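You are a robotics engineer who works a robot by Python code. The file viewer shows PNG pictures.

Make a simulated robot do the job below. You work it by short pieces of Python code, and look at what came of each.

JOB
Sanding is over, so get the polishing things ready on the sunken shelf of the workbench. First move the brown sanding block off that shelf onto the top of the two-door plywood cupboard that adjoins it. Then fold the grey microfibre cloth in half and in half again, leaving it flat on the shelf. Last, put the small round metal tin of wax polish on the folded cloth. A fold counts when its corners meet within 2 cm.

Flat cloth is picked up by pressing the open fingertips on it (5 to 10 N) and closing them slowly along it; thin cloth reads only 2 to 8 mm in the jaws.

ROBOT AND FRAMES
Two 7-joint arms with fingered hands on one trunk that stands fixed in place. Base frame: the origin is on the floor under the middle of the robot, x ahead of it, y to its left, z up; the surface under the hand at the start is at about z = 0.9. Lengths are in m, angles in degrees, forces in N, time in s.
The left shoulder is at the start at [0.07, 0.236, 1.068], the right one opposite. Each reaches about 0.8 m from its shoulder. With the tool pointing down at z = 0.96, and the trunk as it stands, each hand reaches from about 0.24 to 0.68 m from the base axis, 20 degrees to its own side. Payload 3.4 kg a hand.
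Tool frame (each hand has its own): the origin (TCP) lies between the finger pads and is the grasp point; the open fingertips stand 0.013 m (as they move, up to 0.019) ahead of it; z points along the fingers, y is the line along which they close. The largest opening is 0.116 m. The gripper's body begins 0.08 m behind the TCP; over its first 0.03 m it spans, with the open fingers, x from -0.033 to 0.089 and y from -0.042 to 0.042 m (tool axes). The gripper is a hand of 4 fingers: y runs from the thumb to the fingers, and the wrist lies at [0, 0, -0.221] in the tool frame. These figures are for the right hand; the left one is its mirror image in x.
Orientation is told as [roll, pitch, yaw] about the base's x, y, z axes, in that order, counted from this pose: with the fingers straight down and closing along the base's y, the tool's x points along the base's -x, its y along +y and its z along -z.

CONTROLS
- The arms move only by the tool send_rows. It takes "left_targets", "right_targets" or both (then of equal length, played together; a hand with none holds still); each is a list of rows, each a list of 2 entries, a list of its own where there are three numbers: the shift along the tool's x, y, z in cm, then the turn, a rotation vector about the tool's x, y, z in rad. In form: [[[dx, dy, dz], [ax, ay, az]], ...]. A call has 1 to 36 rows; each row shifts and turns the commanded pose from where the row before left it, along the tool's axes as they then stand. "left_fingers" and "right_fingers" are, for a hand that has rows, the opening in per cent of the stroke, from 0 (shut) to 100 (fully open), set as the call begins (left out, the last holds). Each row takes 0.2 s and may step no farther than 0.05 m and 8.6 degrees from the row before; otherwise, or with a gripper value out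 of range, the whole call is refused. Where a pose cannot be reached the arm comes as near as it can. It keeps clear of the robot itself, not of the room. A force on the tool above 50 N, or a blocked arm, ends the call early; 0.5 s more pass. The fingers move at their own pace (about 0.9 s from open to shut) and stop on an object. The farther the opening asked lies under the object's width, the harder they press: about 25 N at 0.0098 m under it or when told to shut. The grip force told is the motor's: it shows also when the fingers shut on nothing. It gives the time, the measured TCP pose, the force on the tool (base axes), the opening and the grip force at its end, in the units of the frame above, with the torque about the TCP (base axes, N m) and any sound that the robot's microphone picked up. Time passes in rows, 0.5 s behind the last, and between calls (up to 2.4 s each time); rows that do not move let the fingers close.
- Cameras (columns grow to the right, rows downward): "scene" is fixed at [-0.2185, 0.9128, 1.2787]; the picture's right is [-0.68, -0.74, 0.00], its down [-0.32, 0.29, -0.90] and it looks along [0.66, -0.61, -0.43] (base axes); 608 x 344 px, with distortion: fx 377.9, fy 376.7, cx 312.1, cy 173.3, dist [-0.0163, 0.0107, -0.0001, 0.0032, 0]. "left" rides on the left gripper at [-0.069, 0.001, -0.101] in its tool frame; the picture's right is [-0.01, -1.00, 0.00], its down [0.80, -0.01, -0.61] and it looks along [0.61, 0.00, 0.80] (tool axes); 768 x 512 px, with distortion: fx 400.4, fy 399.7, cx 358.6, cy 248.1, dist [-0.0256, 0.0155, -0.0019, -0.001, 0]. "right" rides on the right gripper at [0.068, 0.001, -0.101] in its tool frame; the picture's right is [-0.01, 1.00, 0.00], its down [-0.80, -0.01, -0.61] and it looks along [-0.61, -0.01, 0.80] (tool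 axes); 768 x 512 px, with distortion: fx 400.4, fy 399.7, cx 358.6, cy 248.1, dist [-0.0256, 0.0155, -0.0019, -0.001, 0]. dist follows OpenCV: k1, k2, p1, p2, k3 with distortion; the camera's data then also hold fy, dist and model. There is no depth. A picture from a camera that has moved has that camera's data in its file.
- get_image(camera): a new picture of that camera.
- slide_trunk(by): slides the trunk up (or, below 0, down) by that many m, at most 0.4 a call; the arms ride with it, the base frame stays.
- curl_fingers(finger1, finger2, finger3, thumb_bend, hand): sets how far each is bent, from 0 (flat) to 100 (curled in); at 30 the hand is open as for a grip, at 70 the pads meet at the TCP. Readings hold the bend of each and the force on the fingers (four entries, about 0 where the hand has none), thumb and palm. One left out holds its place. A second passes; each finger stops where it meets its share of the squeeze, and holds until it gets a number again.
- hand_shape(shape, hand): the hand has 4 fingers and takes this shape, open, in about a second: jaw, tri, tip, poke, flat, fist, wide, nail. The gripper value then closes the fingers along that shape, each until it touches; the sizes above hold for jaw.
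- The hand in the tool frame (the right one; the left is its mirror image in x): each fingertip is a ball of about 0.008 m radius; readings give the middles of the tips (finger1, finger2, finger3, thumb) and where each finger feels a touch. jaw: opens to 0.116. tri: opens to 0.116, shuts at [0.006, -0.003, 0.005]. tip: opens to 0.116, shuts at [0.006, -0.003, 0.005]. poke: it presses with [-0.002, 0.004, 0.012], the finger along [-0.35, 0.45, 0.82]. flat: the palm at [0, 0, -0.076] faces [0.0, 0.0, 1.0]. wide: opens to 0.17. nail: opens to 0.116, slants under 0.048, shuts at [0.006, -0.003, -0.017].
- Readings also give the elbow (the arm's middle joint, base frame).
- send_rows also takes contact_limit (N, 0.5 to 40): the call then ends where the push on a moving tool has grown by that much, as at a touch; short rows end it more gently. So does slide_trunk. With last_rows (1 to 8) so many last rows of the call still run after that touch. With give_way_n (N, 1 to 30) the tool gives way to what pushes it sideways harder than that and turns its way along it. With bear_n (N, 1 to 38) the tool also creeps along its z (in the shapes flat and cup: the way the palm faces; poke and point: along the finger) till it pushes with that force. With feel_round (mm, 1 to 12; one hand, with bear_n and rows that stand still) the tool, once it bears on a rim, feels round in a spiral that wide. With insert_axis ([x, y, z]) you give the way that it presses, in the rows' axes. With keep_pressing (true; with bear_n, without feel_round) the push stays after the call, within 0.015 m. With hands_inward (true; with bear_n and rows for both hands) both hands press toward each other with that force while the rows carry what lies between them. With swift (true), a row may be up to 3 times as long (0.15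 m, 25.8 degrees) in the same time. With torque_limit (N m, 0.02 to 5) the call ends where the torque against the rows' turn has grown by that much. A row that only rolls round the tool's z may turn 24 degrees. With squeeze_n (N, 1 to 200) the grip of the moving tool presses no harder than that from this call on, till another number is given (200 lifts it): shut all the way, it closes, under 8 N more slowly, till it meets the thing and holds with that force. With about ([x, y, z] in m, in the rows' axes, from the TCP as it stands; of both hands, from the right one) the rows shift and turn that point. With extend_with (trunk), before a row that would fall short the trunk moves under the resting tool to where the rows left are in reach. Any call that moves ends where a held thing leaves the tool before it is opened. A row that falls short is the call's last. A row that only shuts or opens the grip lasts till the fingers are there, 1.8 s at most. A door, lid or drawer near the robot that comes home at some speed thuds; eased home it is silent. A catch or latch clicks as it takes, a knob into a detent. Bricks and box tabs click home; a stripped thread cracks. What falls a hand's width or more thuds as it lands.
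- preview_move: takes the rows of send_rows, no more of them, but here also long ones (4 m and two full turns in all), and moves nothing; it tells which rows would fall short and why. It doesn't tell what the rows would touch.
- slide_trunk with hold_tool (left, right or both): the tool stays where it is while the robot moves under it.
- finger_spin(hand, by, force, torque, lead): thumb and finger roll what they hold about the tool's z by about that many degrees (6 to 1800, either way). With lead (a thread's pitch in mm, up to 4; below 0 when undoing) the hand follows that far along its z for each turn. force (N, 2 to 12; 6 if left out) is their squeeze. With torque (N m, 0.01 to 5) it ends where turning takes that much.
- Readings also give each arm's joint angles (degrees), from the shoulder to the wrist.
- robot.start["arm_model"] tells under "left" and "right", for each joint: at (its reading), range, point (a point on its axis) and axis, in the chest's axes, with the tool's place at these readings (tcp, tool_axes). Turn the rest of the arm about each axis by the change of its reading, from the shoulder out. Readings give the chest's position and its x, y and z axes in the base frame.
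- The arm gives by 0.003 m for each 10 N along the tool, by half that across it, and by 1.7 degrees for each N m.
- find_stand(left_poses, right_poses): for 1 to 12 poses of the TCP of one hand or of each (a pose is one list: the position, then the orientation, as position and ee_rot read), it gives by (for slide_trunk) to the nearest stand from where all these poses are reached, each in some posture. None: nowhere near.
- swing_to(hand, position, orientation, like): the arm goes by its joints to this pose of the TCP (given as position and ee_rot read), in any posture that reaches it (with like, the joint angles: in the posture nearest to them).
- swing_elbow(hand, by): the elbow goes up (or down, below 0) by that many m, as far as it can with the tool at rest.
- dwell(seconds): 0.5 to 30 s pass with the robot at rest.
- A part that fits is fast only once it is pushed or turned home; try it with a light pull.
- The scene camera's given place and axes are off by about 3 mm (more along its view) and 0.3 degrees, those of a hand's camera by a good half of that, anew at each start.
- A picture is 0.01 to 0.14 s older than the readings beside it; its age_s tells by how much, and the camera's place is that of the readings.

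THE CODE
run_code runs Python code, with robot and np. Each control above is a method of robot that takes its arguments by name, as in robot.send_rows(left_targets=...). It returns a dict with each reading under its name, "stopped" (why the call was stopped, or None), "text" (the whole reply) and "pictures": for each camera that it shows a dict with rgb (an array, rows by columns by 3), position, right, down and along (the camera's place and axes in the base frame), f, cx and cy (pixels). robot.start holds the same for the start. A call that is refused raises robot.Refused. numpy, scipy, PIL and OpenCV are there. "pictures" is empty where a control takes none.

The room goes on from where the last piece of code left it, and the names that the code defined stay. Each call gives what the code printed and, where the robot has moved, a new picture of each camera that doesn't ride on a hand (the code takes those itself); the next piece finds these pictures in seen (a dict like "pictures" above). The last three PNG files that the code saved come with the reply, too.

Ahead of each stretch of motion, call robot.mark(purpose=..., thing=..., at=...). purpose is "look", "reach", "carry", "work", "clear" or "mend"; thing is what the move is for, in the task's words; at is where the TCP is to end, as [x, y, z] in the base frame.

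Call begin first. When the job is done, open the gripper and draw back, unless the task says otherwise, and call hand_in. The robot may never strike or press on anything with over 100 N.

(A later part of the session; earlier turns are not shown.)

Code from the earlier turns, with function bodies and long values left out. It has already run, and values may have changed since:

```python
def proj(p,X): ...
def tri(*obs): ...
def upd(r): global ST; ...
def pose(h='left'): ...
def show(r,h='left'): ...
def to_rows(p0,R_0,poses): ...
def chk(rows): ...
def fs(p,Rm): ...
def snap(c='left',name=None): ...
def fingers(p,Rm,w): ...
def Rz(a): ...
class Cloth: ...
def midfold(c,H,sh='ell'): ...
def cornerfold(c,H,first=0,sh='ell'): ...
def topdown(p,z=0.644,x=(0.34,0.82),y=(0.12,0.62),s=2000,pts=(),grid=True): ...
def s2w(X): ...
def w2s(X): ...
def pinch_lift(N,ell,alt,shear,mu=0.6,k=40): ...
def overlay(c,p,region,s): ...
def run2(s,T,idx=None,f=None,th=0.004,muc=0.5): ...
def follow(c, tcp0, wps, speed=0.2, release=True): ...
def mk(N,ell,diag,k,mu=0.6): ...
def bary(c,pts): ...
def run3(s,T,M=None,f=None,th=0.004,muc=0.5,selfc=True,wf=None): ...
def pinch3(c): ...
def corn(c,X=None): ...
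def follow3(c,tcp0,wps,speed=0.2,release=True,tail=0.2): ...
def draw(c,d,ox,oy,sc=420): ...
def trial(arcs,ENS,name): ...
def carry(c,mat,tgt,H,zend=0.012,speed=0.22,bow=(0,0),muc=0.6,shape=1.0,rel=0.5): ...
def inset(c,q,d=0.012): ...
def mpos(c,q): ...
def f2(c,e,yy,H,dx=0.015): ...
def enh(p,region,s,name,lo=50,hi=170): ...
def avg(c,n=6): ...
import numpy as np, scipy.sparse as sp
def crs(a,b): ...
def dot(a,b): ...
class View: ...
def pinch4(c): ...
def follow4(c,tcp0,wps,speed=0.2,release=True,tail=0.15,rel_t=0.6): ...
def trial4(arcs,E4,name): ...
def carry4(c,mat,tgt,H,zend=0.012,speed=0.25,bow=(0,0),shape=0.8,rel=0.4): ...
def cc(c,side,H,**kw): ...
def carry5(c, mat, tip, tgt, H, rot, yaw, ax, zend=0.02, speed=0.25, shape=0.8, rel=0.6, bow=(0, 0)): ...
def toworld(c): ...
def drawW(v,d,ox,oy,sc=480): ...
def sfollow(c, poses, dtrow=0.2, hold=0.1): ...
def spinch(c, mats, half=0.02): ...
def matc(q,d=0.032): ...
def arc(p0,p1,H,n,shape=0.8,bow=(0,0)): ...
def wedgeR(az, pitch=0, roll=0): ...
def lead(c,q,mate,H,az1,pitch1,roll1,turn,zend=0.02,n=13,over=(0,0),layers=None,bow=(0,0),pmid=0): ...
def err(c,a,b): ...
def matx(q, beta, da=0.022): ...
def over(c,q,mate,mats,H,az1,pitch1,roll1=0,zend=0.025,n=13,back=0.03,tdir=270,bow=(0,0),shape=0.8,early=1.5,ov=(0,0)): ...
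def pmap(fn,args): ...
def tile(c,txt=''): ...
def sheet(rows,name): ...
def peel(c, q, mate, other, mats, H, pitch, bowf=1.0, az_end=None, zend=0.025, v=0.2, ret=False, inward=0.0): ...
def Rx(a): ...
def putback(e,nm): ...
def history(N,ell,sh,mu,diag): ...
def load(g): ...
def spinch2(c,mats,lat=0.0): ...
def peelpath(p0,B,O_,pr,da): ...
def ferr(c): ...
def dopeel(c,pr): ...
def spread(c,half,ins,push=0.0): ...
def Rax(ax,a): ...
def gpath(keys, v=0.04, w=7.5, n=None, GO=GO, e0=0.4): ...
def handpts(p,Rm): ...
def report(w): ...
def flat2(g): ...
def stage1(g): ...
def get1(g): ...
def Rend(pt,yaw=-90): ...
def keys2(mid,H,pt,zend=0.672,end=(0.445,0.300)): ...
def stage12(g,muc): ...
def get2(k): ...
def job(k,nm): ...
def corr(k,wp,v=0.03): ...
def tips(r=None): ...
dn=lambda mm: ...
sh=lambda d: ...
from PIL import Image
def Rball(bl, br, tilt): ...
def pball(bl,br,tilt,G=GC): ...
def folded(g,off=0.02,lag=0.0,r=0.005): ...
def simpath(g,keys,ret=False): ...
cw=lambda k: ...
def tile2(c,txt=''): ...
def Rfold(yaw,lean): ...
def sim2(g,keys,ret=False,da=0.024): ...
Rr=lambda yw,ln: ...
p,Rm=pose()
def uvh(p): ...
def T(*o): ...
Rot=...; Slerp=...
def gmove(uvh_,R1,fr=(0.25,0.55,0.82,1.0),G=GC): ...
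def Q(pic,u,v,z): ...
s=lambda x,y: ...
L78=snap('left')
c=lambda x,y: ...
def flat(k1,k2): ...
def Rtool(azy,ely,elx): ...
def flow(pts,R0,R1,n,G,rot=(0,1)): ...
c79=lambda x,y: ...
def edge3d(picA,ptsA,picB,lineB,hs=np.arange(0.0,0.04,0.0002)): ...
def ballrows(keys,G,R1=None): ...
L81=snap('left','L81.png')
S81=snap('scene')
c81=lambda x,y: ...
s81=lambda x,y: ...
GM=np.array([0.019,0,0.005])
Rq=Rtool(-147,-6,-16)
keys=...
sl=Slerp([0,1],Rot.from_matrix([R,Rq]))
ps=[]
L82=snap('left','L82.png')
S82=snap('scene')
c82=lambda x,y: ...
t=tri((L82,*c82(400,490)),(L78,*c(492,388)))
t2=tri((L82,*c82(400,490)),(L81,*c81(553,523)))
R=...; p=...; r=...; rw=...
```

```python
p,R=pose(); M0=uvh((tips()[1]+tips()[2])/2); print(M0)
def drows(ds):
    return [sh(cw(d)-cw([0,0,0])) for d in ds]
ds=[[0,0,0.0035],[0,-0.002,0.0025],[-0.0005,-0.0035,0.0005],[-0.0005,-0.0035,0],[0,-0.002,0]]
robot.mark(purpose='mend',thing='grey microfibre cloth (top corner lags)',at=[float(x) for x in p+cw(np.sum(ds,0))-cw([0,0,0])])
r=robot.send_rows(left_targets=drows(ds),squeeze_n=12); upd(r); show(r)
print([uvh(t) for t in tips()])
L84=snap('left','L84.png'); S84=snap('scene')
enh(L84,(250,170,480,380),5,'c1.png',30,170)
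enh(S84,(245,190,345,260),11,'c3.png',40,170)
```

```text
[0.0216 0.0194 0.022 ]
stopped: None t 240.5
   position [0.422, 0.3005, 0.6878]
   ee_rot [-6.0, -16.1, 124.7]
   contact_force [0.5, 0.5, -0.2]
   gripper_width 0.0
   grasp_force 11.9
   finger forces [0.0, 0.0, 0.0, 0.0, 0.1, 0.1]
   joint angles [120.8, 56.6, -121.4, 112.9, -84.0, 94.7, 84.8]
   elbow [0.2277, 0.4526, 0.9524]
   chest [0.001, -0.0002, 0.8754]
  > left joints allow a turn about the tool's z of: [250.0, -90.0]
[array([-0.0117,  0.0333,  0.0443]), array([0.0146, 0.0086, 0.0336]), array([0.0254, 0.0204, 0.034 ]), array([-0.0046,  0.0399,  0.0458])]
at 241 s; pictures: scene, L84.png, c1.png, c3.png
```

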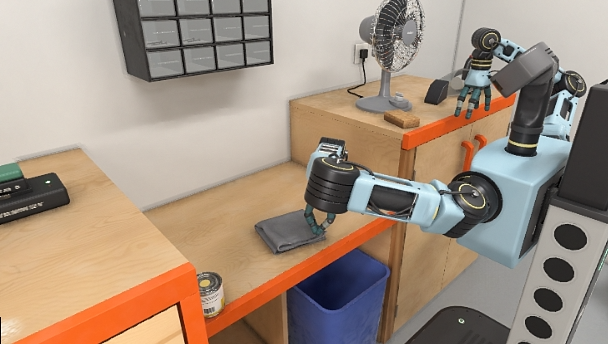

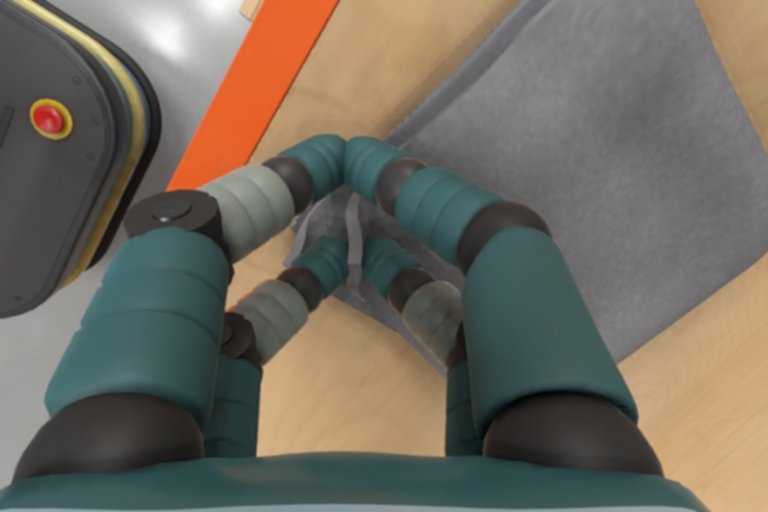

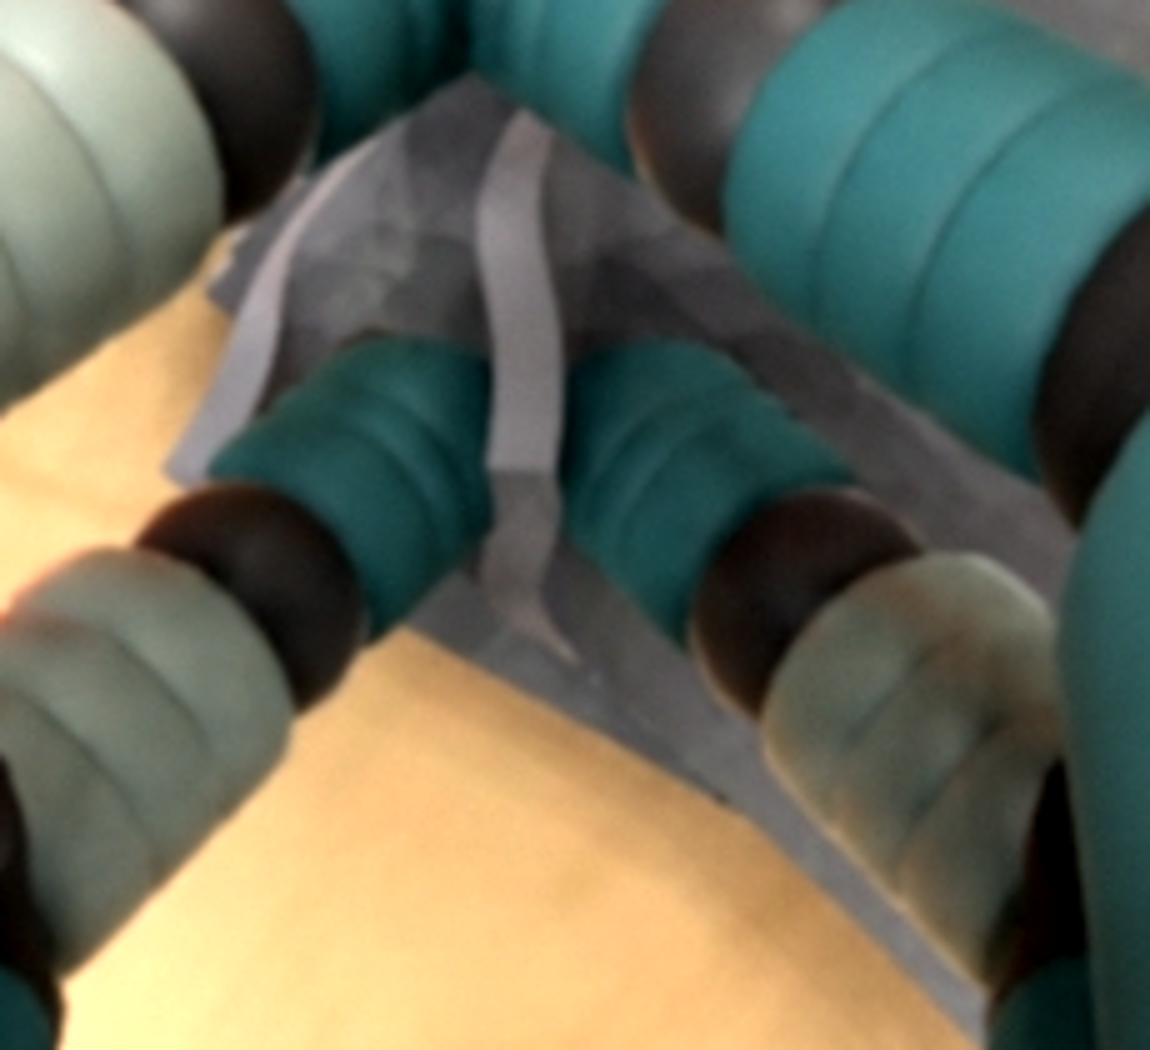

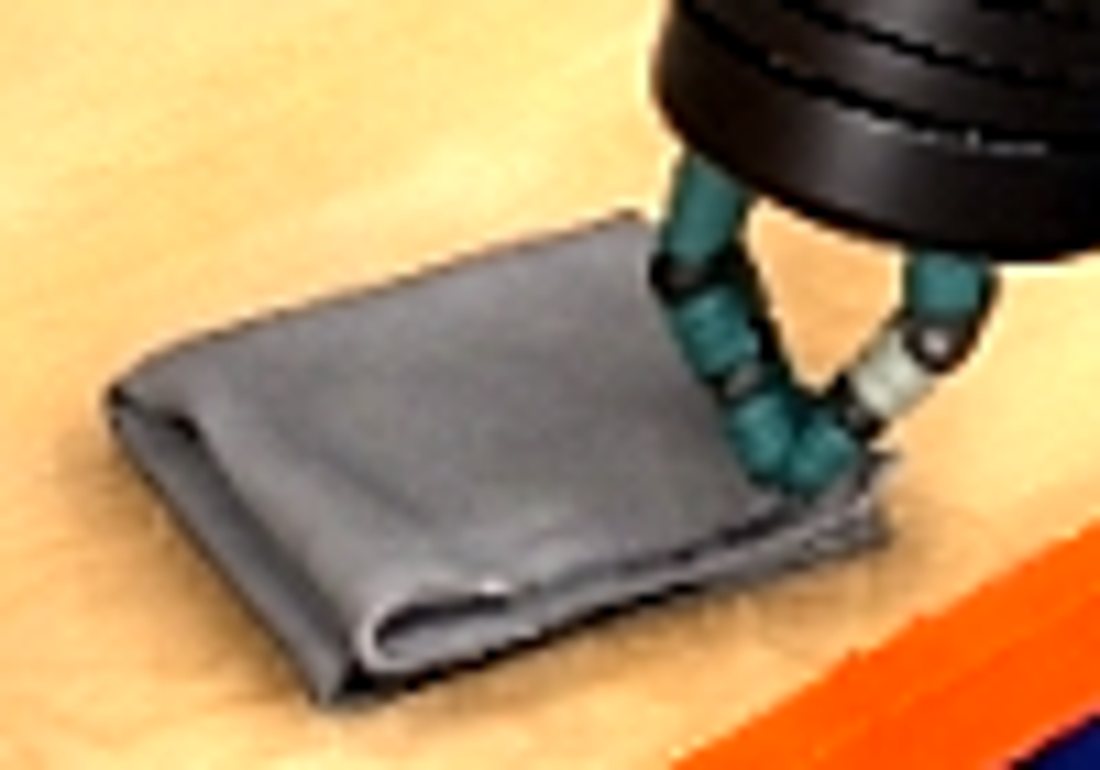

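```python
c84=lambda x,y:(250+x/5-0.5,170+y/5-0.5)
print('old Rm vs now',np.degrees(Rot.from_matrix(Rm.T@pose()[1]).magnitude()))
Rm=pose()[1]
print('B edge now',[Q(L84,*c84(*xy),0.654)[1] for xy in [(405,628),(560,710),(735,812)]])
print('B edge before',[Q(L82,*c82(*xy),0.654)[1] for xy in [(175,598),(450,752),(705,897)]])
print('FR edge now',[Q(L84,*c84(*xy),0.661)[1] for xy in [(585,668),(660,740),(745,818),(860,925),(980,1040)]])
print('FR edge before',[Q(L82,*c82(*xy),0.661)[1] for xy in [(570,668),(680,780),(795,897)]])
print('NR',Q(L84,*c84(207,295),0.643)[1],'A',Q(L84,*c84(240,232),0.648)[1])
for h in (0.018,0.022,0.026,0.03): print('B tip',Q(L84,*c84(178,472),0.642+h)[1])
t=tri((L84,*c84(178,472)),(S84,245+893/11-0.5,190+455/11-0.5)); print('B',uvh(t[0]),t[1])
ims=[topdown(P_,0.658,(0.39,0.60),(0.23,0.45),2600) for P_ in (L82,L84)]
im=Image.new('RGB',(ims[0].width*2,ims[0].height)); im.paste(ims[0],(0,0)); im.paste(ims[1],(ims[0].width,0)); im.save('c2.png')
a=[]
for P_ in (S82,S84):
    enh(P_,(248,215,308,260),10,'t.png',40,170); a.append(Image.open('t.png').copy())
im=Image.new('RGB',(1200,450)); im.paste(a[0],(0,0)); im.paste(a[1],(600,0)); im.save('c3.png')
```

```text
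old Rm vs now 38.7771881796934
B edge now [array([ 0.0312, -0.0097,  0.012 ]), array([ 0.0464, -0.0064,  0.012 ]), array([ 0.0653, -0.0032,  0.012 ])]
B edge before [array([ 0.011 , -0.0125,  0.012 ]), array([ 0.036 , -0.0082,  0.012 ]), array([ 0.0617, -0.004 ,  0.012 ])]
FR edge now [array([ 0.0416, -0.    ,  0.019 ]), array([ 0.0511, -0.0005,  0.019 ]), array([ 0.062 , -0.0009,  0.019 ]), array([ 0.0777, -0.0015,  0.019 ]), array([ 0.0956, -0.0024,  0.019 ])]
FR edge before [array([0.0343, 0.0057, 0.019 ]), array([0.0477, 0.0046, 0.019 ]), array([0.0626, 0.0034, 0.019 ])]
NR [ 0.0019 -0.0024  0.001 ] A [-0.0007  0.0047  0.006 ]
B tip [ 0.0067 -0.0096  0.018 ]
B tip [ 0.0058 -0.0082  0.022 ]
B tip [ 0.0048 -0.0067  0.026 ]
B tip [ 0.0039 -0.0052  0.03  ]
B [ 0.0061 -0.0034  0.0255] [0.0036, 0.0036]
at 241 s; pictures: c2.png, t.png, c3.png
```

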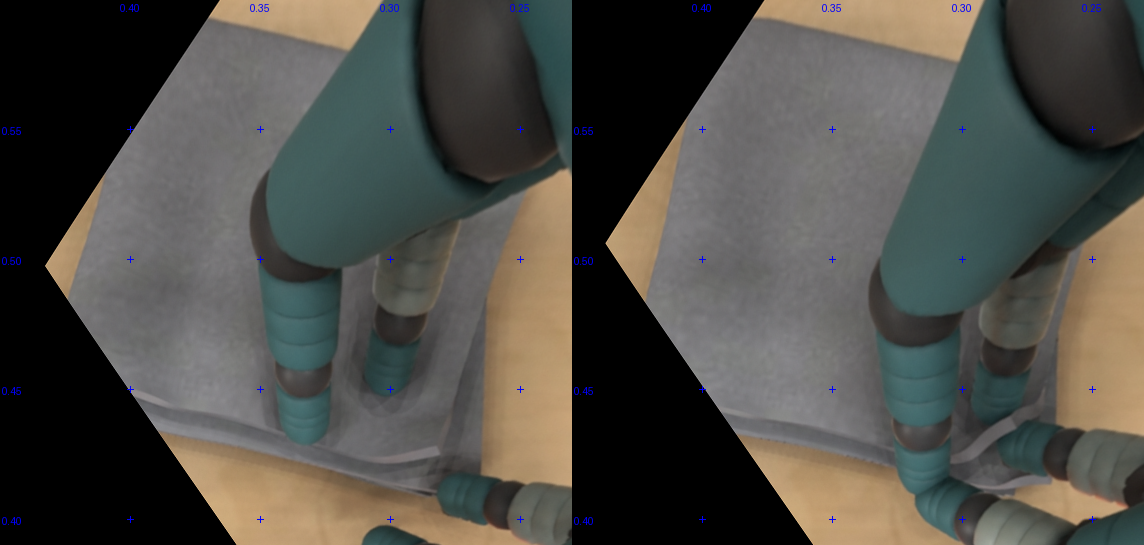

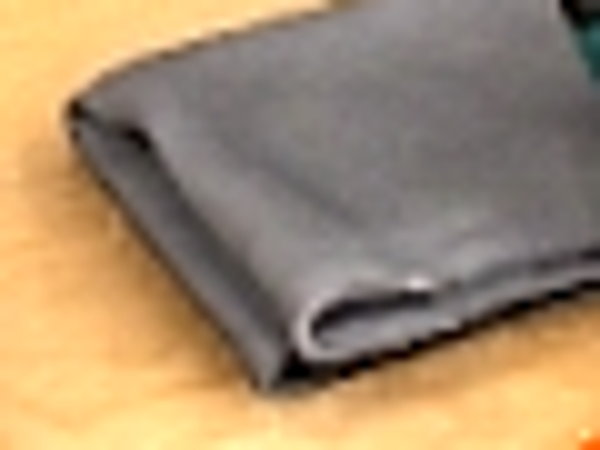

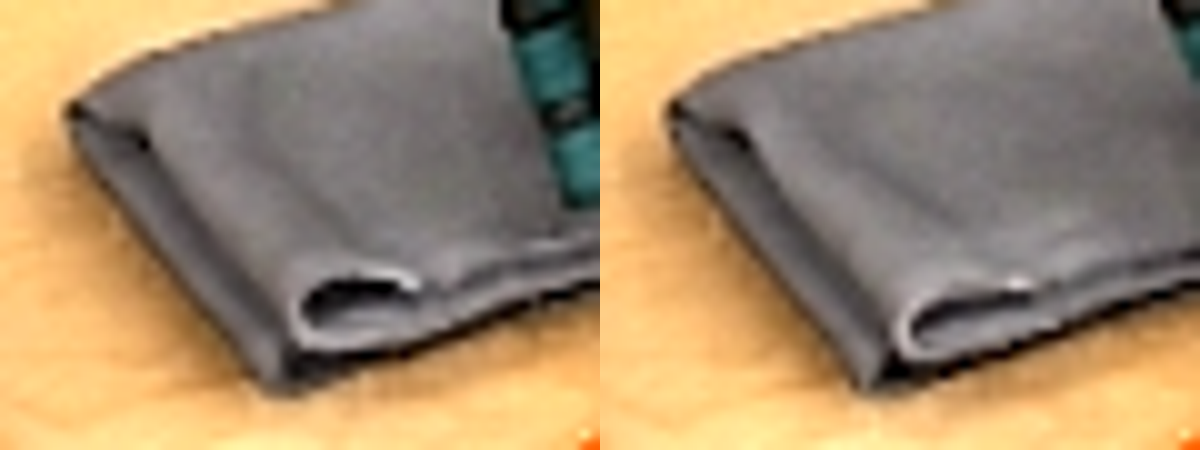

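```python
p,R=pose(); Rm=R
ds=[[0,-0.002,-0.001],[0,-0.0025,-0.0015],[0,-0.0015,-0.0015]]
robot.mark(purpose='mend',thing='grey microfibre cloth (top corner lags)',at=[float(x) for x in p+cw(np.sum(ds,0))-cw([0,0,0])])
r=robot.send_rows(left_targets=drows(ds)); upd(r); show(r)
print([uvh(t) for t in tips()])
L85=snap('left','L85.png'); S85=snap('scene')
enh(L85,(250,170,480,380),5,'c1.png',30,170)
```

```text
stopped: None t 242.2
   position [0.4207, 0.2946, 0.6847]
   ee_rot [-6.0, -16.1, 124.7]
   contact_force [-0.4, 0.0, -0.2]
   gripper_width 0.0
   grasp_force 12.2
   finger forces [0.0, 0.0, 0.0, 0.0, 0.0, 0.1]
   joint angles [120.7, 55.5, -122.2, 113.4, -83.9, 93.5, 86.1]
   elbow [0.2275, 0.4494, 0.9539]
   chest [0.0016, 0.0004, 0.8786]
  > left joints allow a turn about the tool's z of: [250.0, -90.0]
[array([-0.0117,  0.0273,  0.0412]), array([0.0145, 0.0026, 0.0305]), array([0.0253, 0.0143, 0.0309]), array([-0.0046,  0.0339,  0.0427])]
at 243 s; pictures: scene, L85.png, c1.png
```

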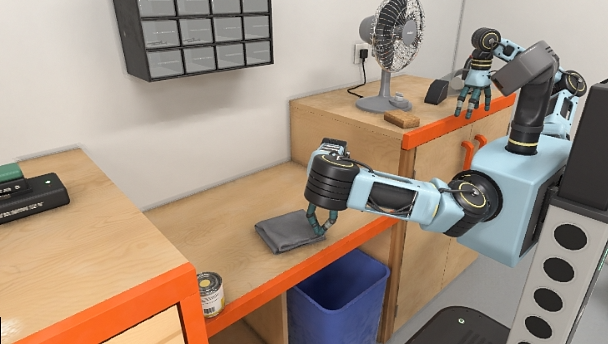

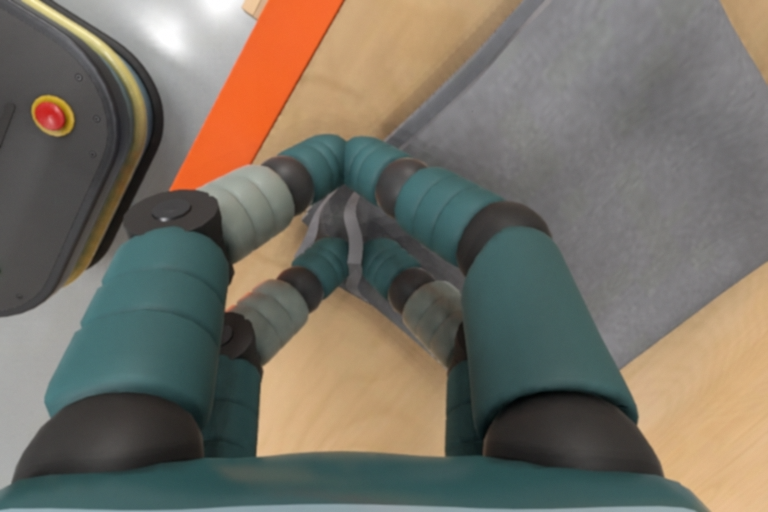

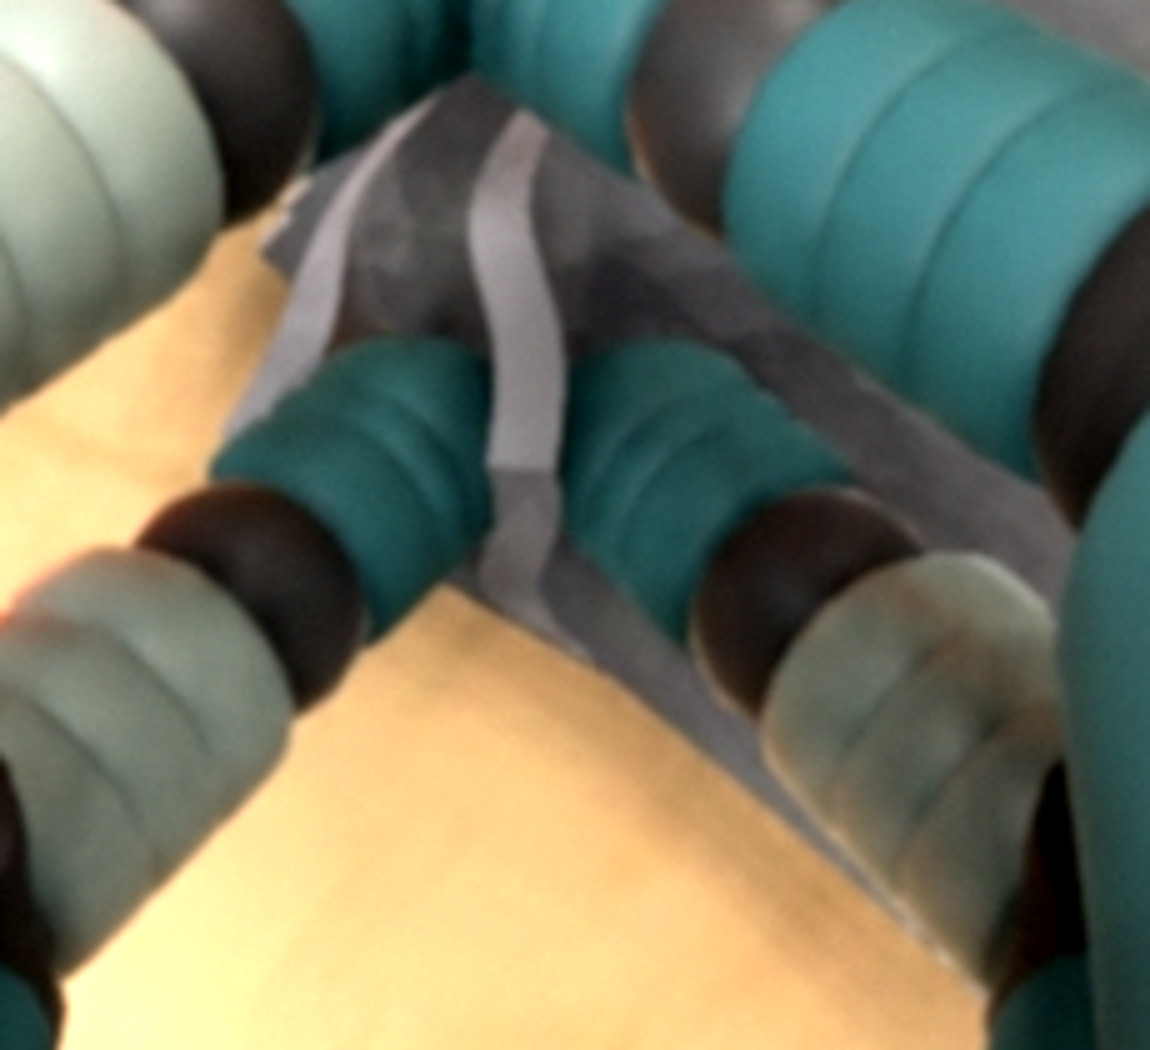

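```python
print('B edge now',[Q(L85,*c84(*xy),0.654)[1] for xy in [(445,582),(520,625),(590,665)]])
print('FR edge now',[Q(L85,*c84(*xy),0.661)[1] for xy in [(595,662),(700,750),(800,840),(900,928),(980,1003)]])
print('NR',Q(L85,*c84(263,252),0.643)[1],'A',Q(L85,*c84(298,183),0.648)[1])
a=[]
for P_ in (S84,S85):
    enh(P_,(248,215,308,260),10,'t.png',40,170); a.append(Image.open('t.png').copy())
im=Image.new('RGB',(1200,450)); im.paste(a[0],(0,0)); im.paste(a[1],(600,0)); im.save('c3.png')
```

```text
B edge now [array([ 0.0283, -0.01  ,  0.012 ]), array([ 0.0356, -0.0087,  0.012 ]), array([ 0.0426, -0.0074,  0.012 ])]
FR edge now [array([ 0.0392, -0.0048,  0.019 ]), array([ 0.0514, -0.0047,  0.019 ]), array([ 0.0641, -0.0049,  0.019 ]), array([ 0.0774, -0.0051,  0.019 ]), array([ 0.0889, -0.0055,  0.019 ])]
NR [ 0.001  -0.0023  0.001 ] A [-0.0018  0.0049  0.006 ]
at 243 s; pictures: t.png, c3.png
```

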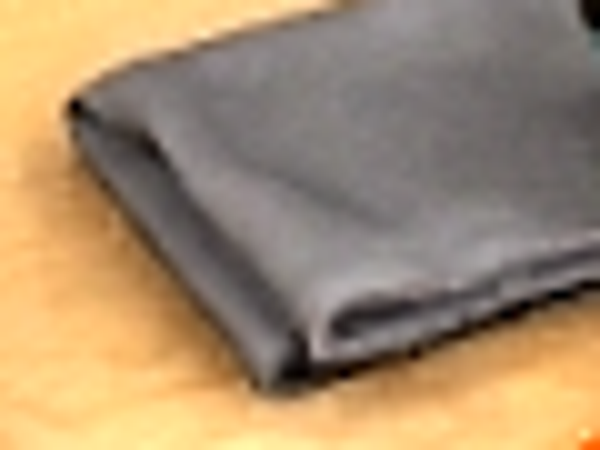

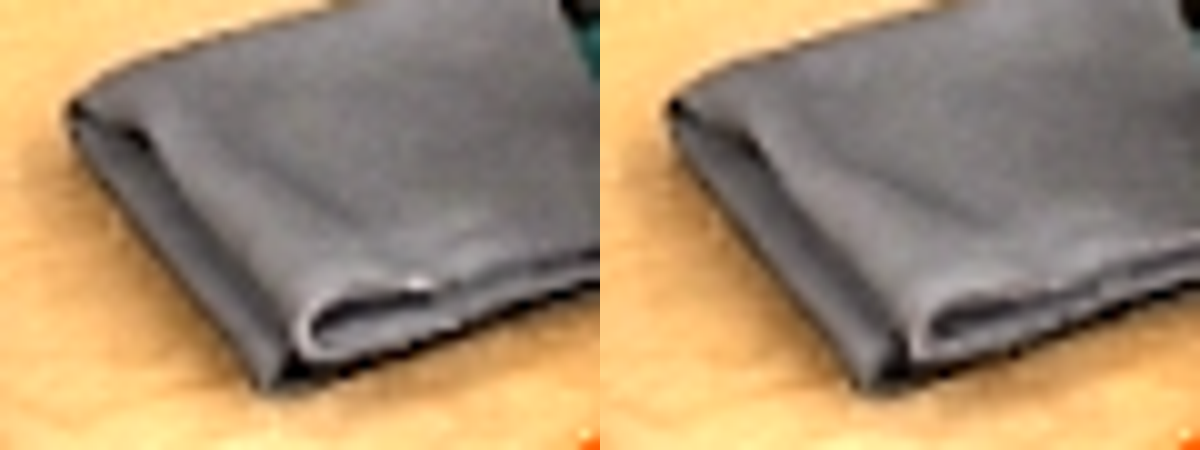

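```python
G3=np.array([0.019,-0.0254,0.005])
p,R=pose(); print('start',uvh(p+R@G3))
R1=Rtool(-147,8,-16); sl=Slerp([0,1],Rot.from_matrix([R,R1]))
keys=[[0.033,0.021,0.032],[0.027,0.015,0.030],[0.021,0.008,0.028],[0.016,0.0025,0.0265],[0.012,-0.002,0.0245],[0.009,-0.005,0.022],[0.008,-0.006,0.0195],[0.008,-0.006,0.0175],[0.008,-0.006,0.0155],[0.008,-0.006,0.0135],[0.008,-0.006,0.012],[0.008,-0.006,0.0105]]
ps=[(p,R),(p,R)]
for i,k in enumerate(keys):
    Rs=sl(min(1,(i+1)/5)).as_matrix(); ps.append((cw(k)-Rs@G3,Rs))
q,Rs=ps[-1]; print([uvh(q+Rs@np.array([sx*0.019,sy*0.0254,0.005])) for sx,sy in [(-1,1),(1,1),(1,-1),(-1,-1)]])
rw=to_rows(p,R,ps); print(chk(rw))
pv=robot.preview_move(left_targets=rw)['text']; print(pv[:120])
if pv.startswith('every'):
    robot.mark(purpose='work',thing='grey microfibre cloth (smooth the corner flat)',at=[float(x) for x in ps[-2][0]])
    r=robot.send_rows(left_targets=rw[:2],left_fingers=30) if False else None
    r=robot.send_rows(left_targets=rw,left_fingers=30,contact_limit=3); upd(r); show(r)
    print([uvh(t) for t in tips()])
    L86=snap('left','L86.png'); S86=snap('scene')
    enh(L86,(330,150,530,330),5,'c1.png',30,170)
```

```text
start [0.0375 0.0251 0.0352]
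[array([-0.0523, -0.0147,  0.028 ]), array([-0.0276, -0.0416,  0.0176]), array([ 0.008 , -0.006 ,  0.0105]), array([-0.0168,  0.0208,  0.021 ])]
(14, np.float64(0.874624600075103), np.float64(2.7527824697655956))
every row is in reach
left fingertips at the last pose, as now bent (base frame): [[0.371, 0.284, 0.666], [0.39, 0.253, 
stopped: None t 249.3
   position [0.3885, 0.2712, 0.6671]
   ee_rot [8.1, -15.9, 120.8]
   contact_force [0.1, 0.2, 1.1]
   gripper_width 0.0346
   grasp_force 0.2
   finger forces [0.0, 0.1, 0.1, 0.0, 0.1, 0.0]
   joint angles [116.0, 55.6, -120.6, 111.3, -73.9, 93.7, 82.0]
   elbow [0.2327, 0.4475, 0.9412]
   chest [0.0015, 0.0003, 0.8786]
  > left joints allow a turn about the tool's z of: [250.0, -90.0]
[array([-0.0508, -0.015 ,  0.0284]), array([-0.0259, -0.0414,  0.0194]), array([ 0.0094, -0.0066,  0.0124]), array([-0.0147,  0.0192,  0.0229])]
at 249 s; pictures: scene, L86.png, c1.png
```

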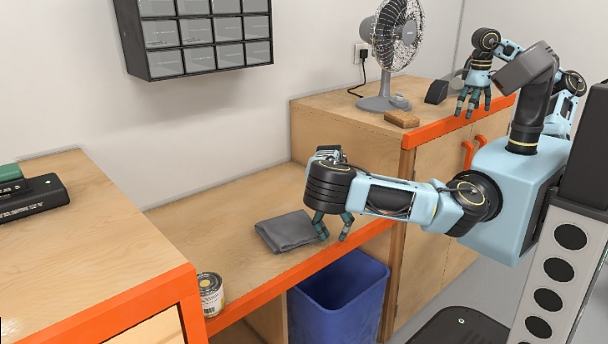

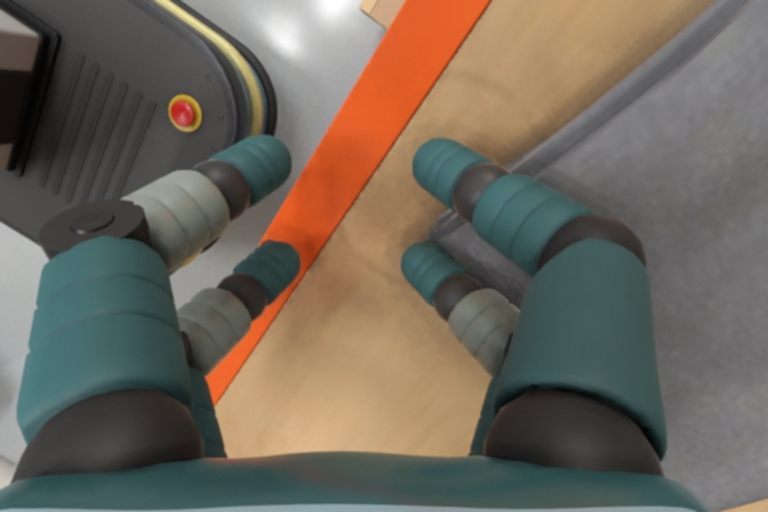

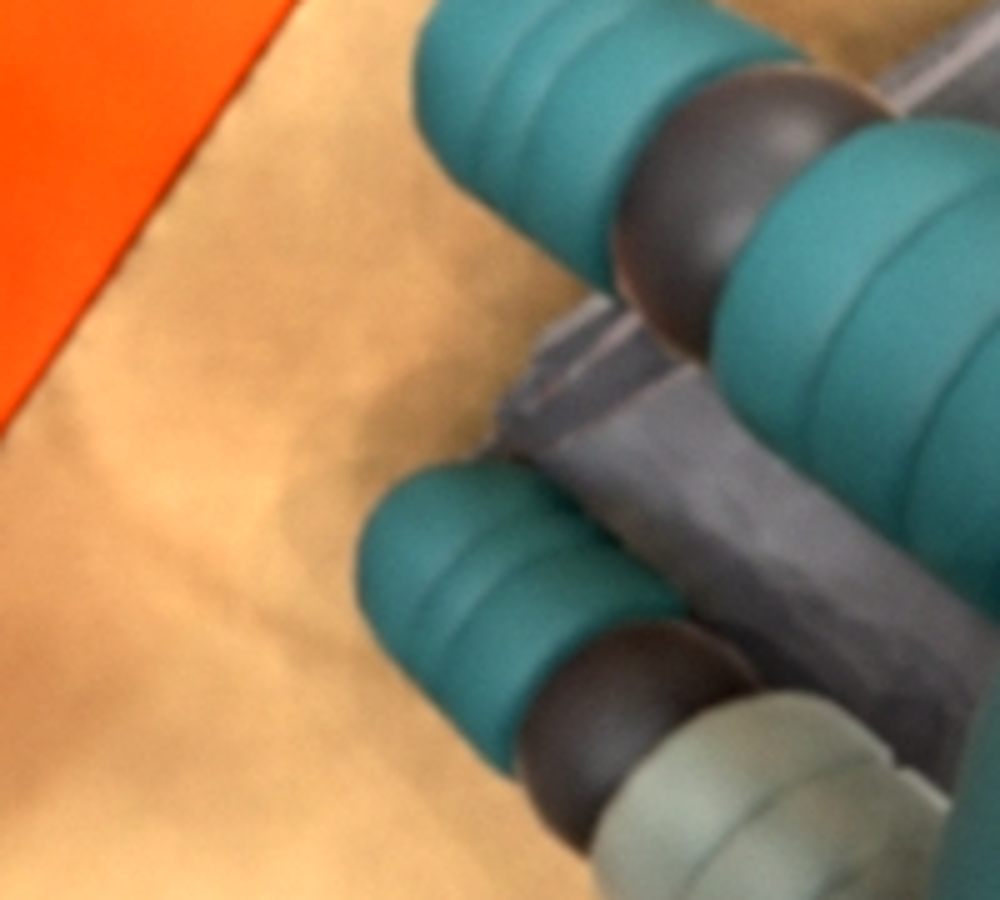

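```python
rw,ps=ballrows([[0.008,-0.006,0.016],[0.008,-0.006,0.025],[0.011,0.000,0.037],[0.017,0.012,0.048],[0.022,0.022,0.054]],G3,Rtool(-152,2,-17))
robot.mark(purpose='clear',thing='grey microfibre cloth',at=[float(x) for x in ps[-1][0]])
r=robot.send_rows(left_targets=rw); upd(r); show(r); Rm=pose()[1]
L87=snap('left','L87.png'); S87=snap('scene')
enh(S87,(245,190,345,260),11,'c3.png',40,170)
```

```text
stopped: None t 250.8
   position [0.4068, 0.2991, 0.7078]
   ee_rot [2.5, -16.9, 117.3]
   contact_force [0.4, 0.0, 0.6]
   gripper_width 0.0358
   grasp_force 0.0
   finger forces [0.0, 0.0, 0.0, 0.0, 0.1, 0.0]
   joint angles [120.9, 57.6, -118.8, 111.0, -77.5, 99.4, 76.0]
   elbow [0.2175, 0.4551, 0.9507]
   chest [0.0015, 0.0004, 0.8786]
  > left joints allow a turn about the tool's z of: [250.0, -100.0]
at 251 s; pictures: scene, L87.png, c3.png
```

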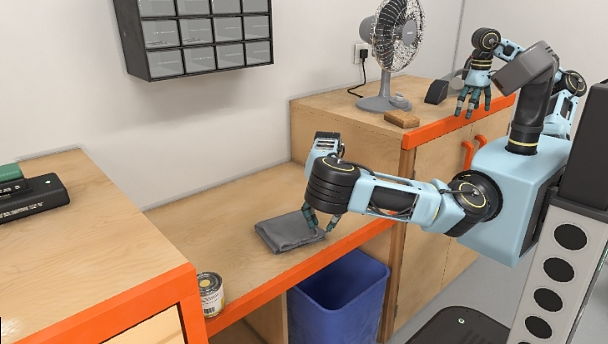

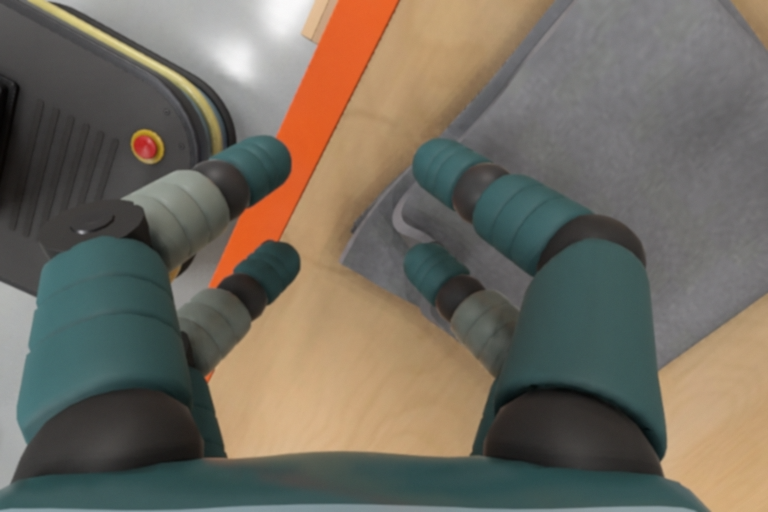

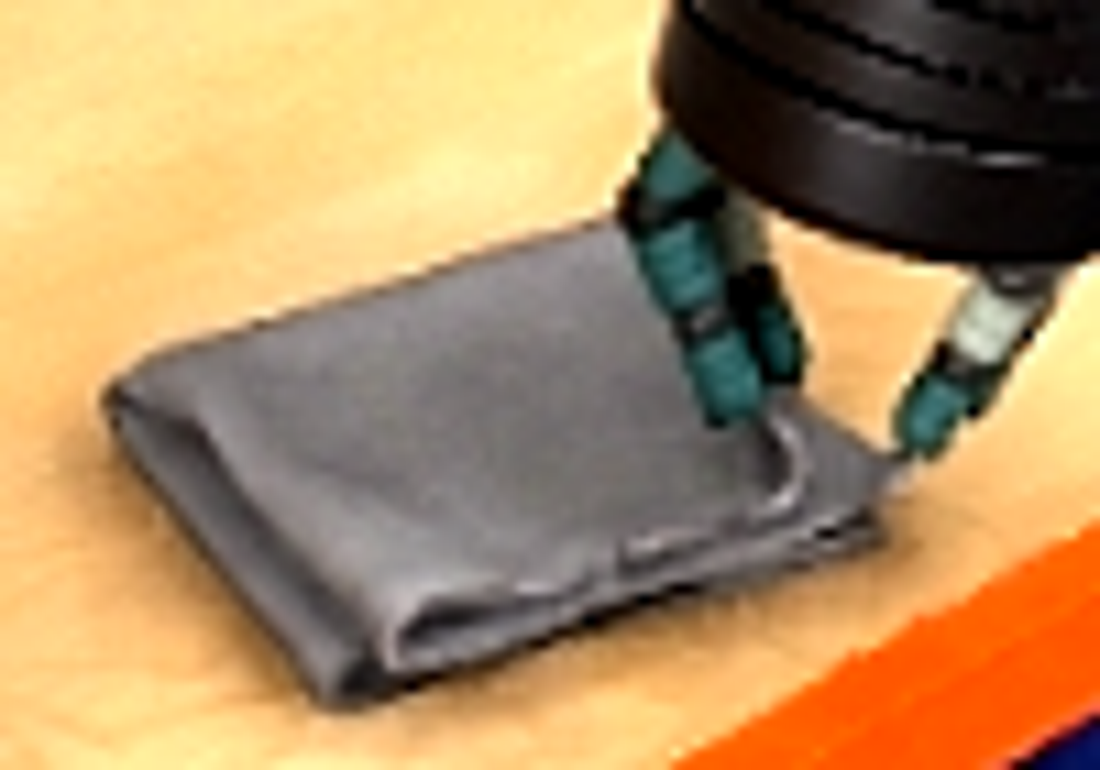

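```python
enh(L87,(320,150,500,340),6,'c1.png',30,170)
enh(S87,(300,212,340,250),26,'c3.png',40,170)
print([uvh(t) for t in tips()])
for t in tips(): print(np.round(proj(S87,t),1),np.round(proj(L87,t),1))
```

```text
[array([-0.039 ,  0.0187,  0.0671]), array([-0.0161, -0.0091,  0.0575]), array([0.0226, 0.0224, 0.0554]), array([0.0001, 0.0498, 0.0662])]
[[329.3 228.2]] [[271.2 165.2]]
[[333.1 224.2]] [[284.6 267.9]]
[[316.2 221.5]] [[431.3 270.7]]
[[311.8 224.8]] [[446.8 172. ]]
at 251 s; pictures: c1.png, c3.png
```

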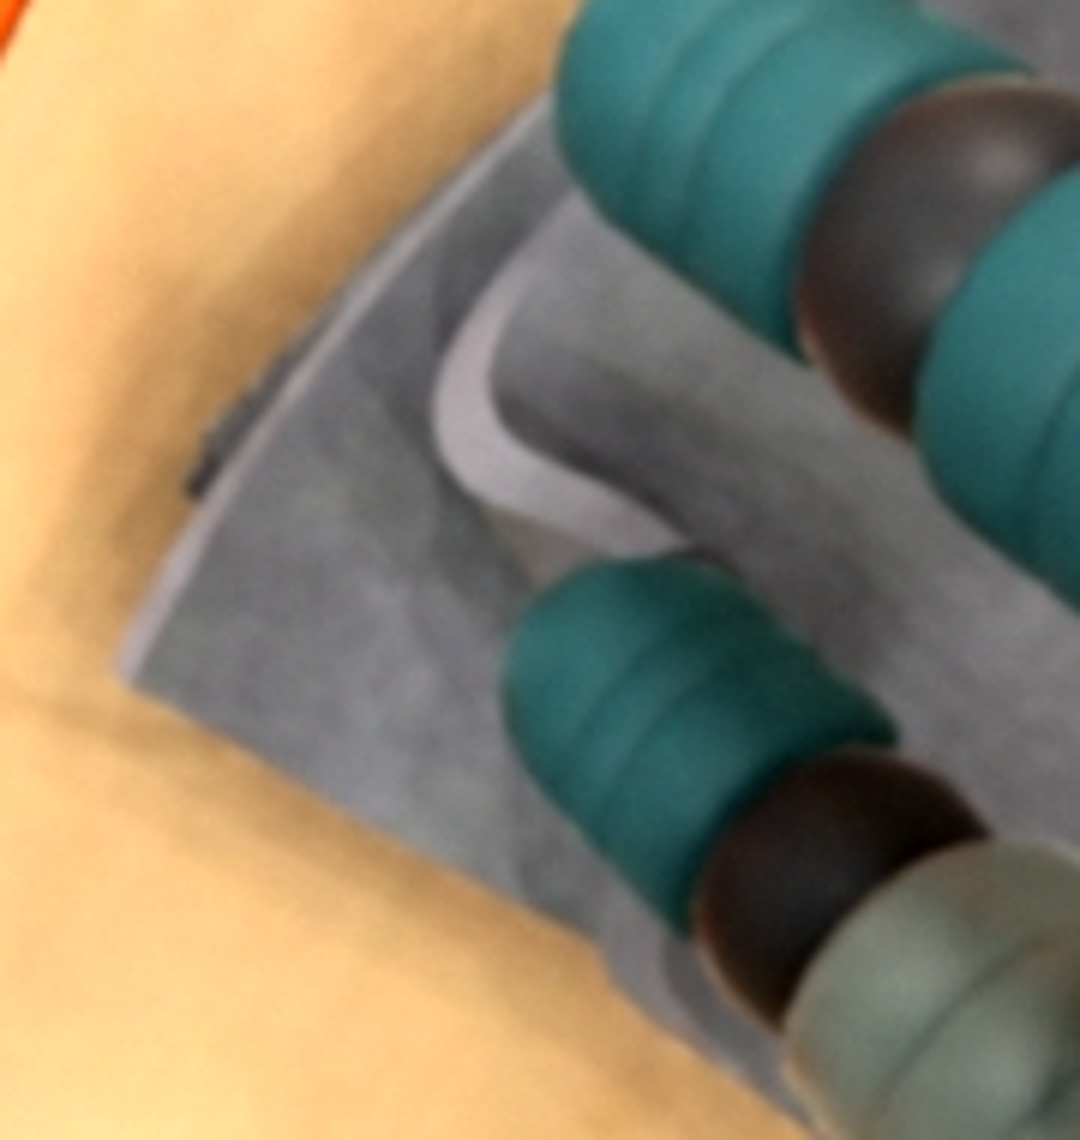

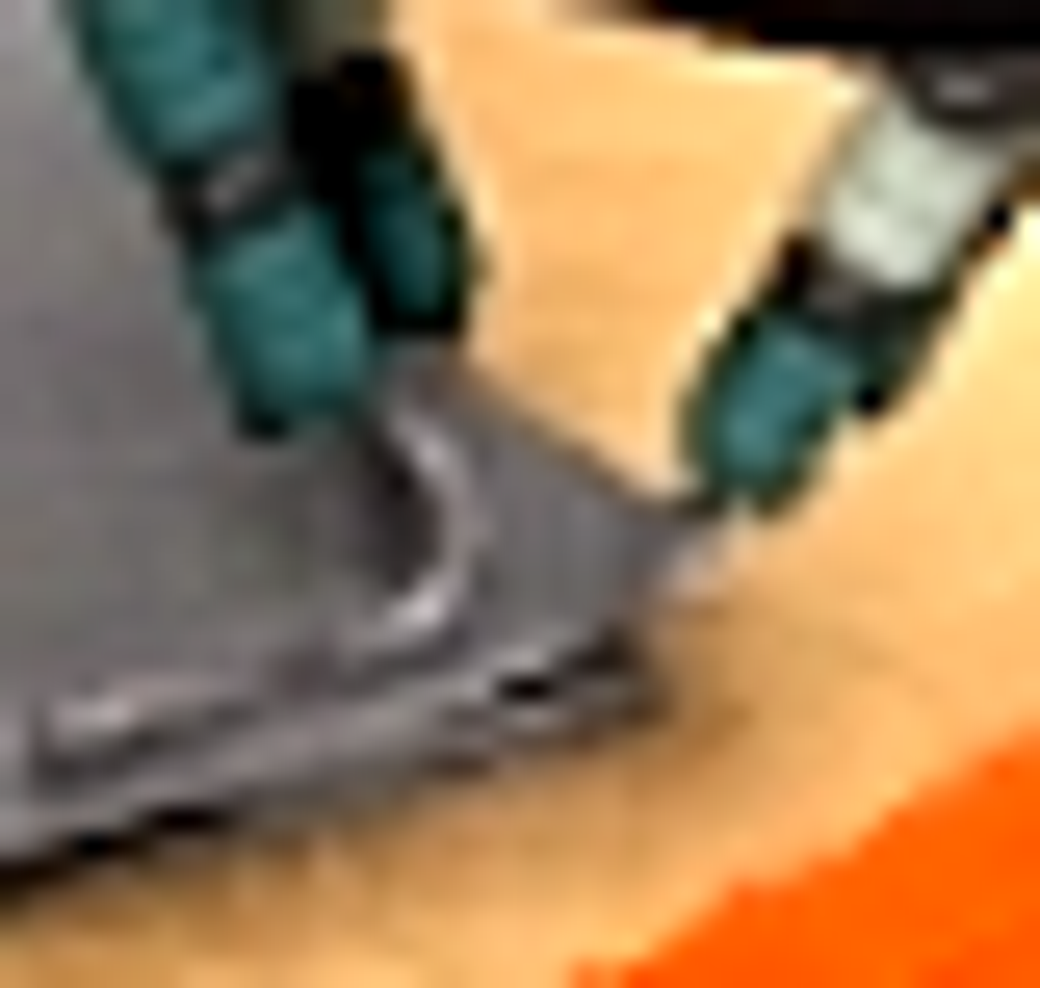

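```python
c87=lambda x,y:(320+x/6-0.5,150+y/6-0.5); s87=lambda x,y:(300+x/26-0.5,212+y/26-0.5)
print('near edge of top layer')
lineS=[s87(*q) for q in [(60,715),(200,690),(350,645),(425,605),(462,530),(440,455),(385,405),(350,380)]]
edge3d(L87,[c87(*q) for q in [(575,195),(490,310),(463,400),(500,470),(590,510),(665,542)]],S87,lineS,hs=np.arange(0.005,0.06,0.0003))
t=tri((L87,*c87(128,678)),(S87,*s87(745,520))); print('B',uvh(t[0]),t[1])
for h in (0.012,0.016,0.02): print(Q(L87,*c87(128,678),0.642+h)[1])
print('NR',Q(L87,*c87(188,490),0.643)[1])
print(r['text'])
```

```text
near edge of top layer
   0.0 [-0.0023  0.041   0.0548]
   0.03 [0.0028 0.0306 0.0347]
   1.22 [0.0064 0.0245 0.0305]
   0.9 [0.0127 0.0216 0.0257]
   0.0 [0.023  0.0213 0.0131]
   0.01 [0.0209 0.0271 0.0368]
B [ 0.0045 -0.0075  0.022 ] [0.0007, 0.0007]
[ 0.0063 -0.0119  0.012 ]
[ 0.0054 -0.0104  0.016 ]
[ 0.0046 -0.0089  0.02  ]
NR [ 0.0018 -0.0005  0.001 ]
t: 250.8
left_position: [0.4068, 0.2991, 0.7078]
left_ee_rot: [2.5, -16.9, 117.3]
left_contact_force: [0.4, 0.0, 0.6]
left_moment: [-0.02, -0.02, -0.01]
left_gripper_width: 0.0358
left_grasp_force: 0.0
left_shape: jaw
left_bend: [58.0, 58.0, 58.0, 58.0]
left_finger forces: [0.0, 0.0, 0.0, 0.0, 0.1, 0.0]
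left_fingertips: [[-0.0185, 0.025, 0.0054], [0.0188, 0.0249, 0.0041], [0.0195, -0.025, 0.0039], [-0.0176, -0.025, 0.0038]]
left_joint angles: [120.9, 57.6, -118.8, 111.0, -77.5, 99.4, 76.0]
left_elbow: [0.2175, 0.4551, 0.9507]
right_position: [0.3125, -0.2918, 0.933]
right_ee_rot: [0.0, 0.1, -0.1]
right_contact_force: [0.4, -0.6, -0.2]
right_moment: [-0.01, 0.03, -0.03]
right_gripper_width: 0.1158
right_grasp_force: 0.0
right_shape: jaw
right_bend: [30.0, 30.0, 30.0, 30.0]
right_finger forces: [0.0, 0.0, 0.0, 0.1, 0.0, 0.0]
right_fingertips: [[0.0191, 0.0653, 0.0045], [-0.0188, 0.0654, 0.0058], [-0.0187, -0.0659, 0.0055], [0.0193, -0.0662, 0.0056]]
right_joint angles: [167.3, 65.0, -122.7, 111.8, -47.2, 115.3, 137.5]
right_elbow: [0.1137, -0.4755, 1.007]
left joints allow a turn about the tool's z of: [250.0, -100.0]
trunk travel left (down, up): [-0.383, 0.557]
chest position: [0.0015, 0.0004, 0.8786]
chest axes: [[1.0, 0.0, -0.002], [0.0, 1.0, 0.0001], [0.002, -0.0001, 1.0]]
at 251 s; pictures: none, as the robot has not moved
```

```python
c86=lambda x,y:(330+x/5-0.5,150+y/5-0.5)
print('L86 FR near edge',[Q(L86,*c86(*xy),0.642+h)[1] for xy,h in [((535,457),0.010),((600,418),0.014),((680,370),0.018)]])
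print('L86 B near edge',[Q(L86,*c86(*xy),0.642+h)[1] for xy,h in [((480,450),0.006),((540,408),0.009),((625,320),0.013)]])
print('L86 NR,A',Q(L86,*c86(497,412),0.643)[1],Q(L86,*c86(535,350),0.648)[1])
print('L87 FR right edge',[Q(L87,*c87(*xy),0.642+h)[1] for xy,h in [((600,960),0.024),((680,1040),0.02),((810,1125),0.019)]])
print('L87 B right edge',[Q(L87,*c87(*xy),0.642+h)[1] for xy,h in [((250,760),0.016),((420,850),0.013),((590,940),0.012)]])
print('L87 FR near edge',[Q(L87,*c87(*xy),0.642+h)[1] for xy,h in [((575,195),0.019),((490,310),0.021),((463,400),0.026),((500,470),0.033),((590,510),0.038),((665,542),0.041)]])
```

```text
L86 FR near edge [array([0.0022, 0.001 , 0.01  ]), array([0.0017, 0.0067, 0.014 ]), array([0.0013, 0.0129, 0.018 ])]
L86 B near edge [array([ 0.0006, -0.0023,  0.006 ]), array([0.0001, 0.0034, 0.009 ]), array([-0.002 ,  0.0119,  0.013 ])]
L86 NR,A [ 0.0006 -0.0006  0.001 ] [-0.0024  0.0053  0.006 ]
L87 FR right edge [array([ 0.0444, -0.0017,  0.024 ]), array([ 0.0557, -0.0041,  0.02  ]), array([ 0.0691, -0.0032,  0.019 ])]
L87 B right edge [array([ 0.0166, -0.0095,  0.016 ]), array([ 0.0324, -0.0077,  0.013 ]), array([ 0.0481, -0.005 ,  0.012 ])]
L87 FR near edge [array([0.005, 0.038, 0.019]), array([0.0057, 0.0287, 0.021 ]), array([0.0074, 0.0237, 0.026 ]), array([0.0108, 0.023 , 0.033 ]), array([0.0155, 0.0257, 0.038 ]), array([0.0194, 0.0278, 0.041 ])]
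at 251 s; pictures: none, as the robot has not moved
```

```python
G3w=np.array([0.019,-0.0573,0.0045])
p,R=pose(); print('start',uvh(p+R@G3w))
R1=Rtool(-150,7,-17); sl=Slerp([0,1],Rot.from_matrix([R,R1]))
keys=[[0.047,0.043,0.057],[0.046,0.0425,0.052],[0.045,0.042,0.042],[0.042,0.039,0.033],[0.036,0.033,0.030],[0.029,0.0255,0.0295],[0.022,0.018,0.0295],[0.016,0.011,0.029],[0.011,0.005,0.028],[0.0075,0.0,0.0255],[0.0055,-0.0035,0.022],[0.005,-0.0045,0.019],[0.005,-0.0045,0.0165],[0.005,-0.0045,0.014],[0.005,-0.0045,0.012],[0.005,-0.0045,0.010]]
ps=[]
for i,k in enumerate(keys):
    Rs=sl(min(1,(i+1)/4)).as_matrix(); ps.append((cw(k)-Rs@G3w,Rs))
q,Rs=ps[-1]; print([np.round(q+Rs@np.array([sx*0.019,sy*0.0573,0.005]),3) for sx,sy in [(-1,1),(1,1),(1,-1),(-1,-1)]])
rw=to_rows(p,R,ps); print(chk(rw))
pv=robot.preview_move(left_targets=rw)['text']; print(pv[:60])
if pv.startswith('every'):
    robot.mark(purpose='mend',thing='grey microfibre cloth (top tip bent back)',at=[float(x) for x in ps[-1][0]])
    r=robot.send_rows(left_targets=rw[:4],left_fingers=85); upd(r); Rm=pose()[1]
    print([uvh(t) for t in tips()])
    L88=snap('left','L88.png'); S88=snap('scene')
    enh(L88,(400,150,600,340),6,'c1.png',30,170)
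    enh(S88,(290,205,340,250),20,'c3.png',40,170)
    rest=ps[4:]
```

```text
start [0.0469 0.0436 0.0536]
[array([0.298, 0.248, 0.677]), array([0.315, 0.216, 0.665]), array([0.414, 0.273, 0.652]), array([0.397, 0.305, 0.663])]
(16, np.float64(1.0271319292087064), np.float64(1.2525162290930578))
every row is in reach
left fingertips at the last pose, as n
[array([-0.0665, -0.0088,  0.0551]), array([-0.043 , -0.0368,  0.0432]), array([0.0421, 0.0385, 0.0303]), array([0.0192, 0.0655, 0.0416])]
at 253 s; pictures: scene, L88.png, c1.png, c3.png
```

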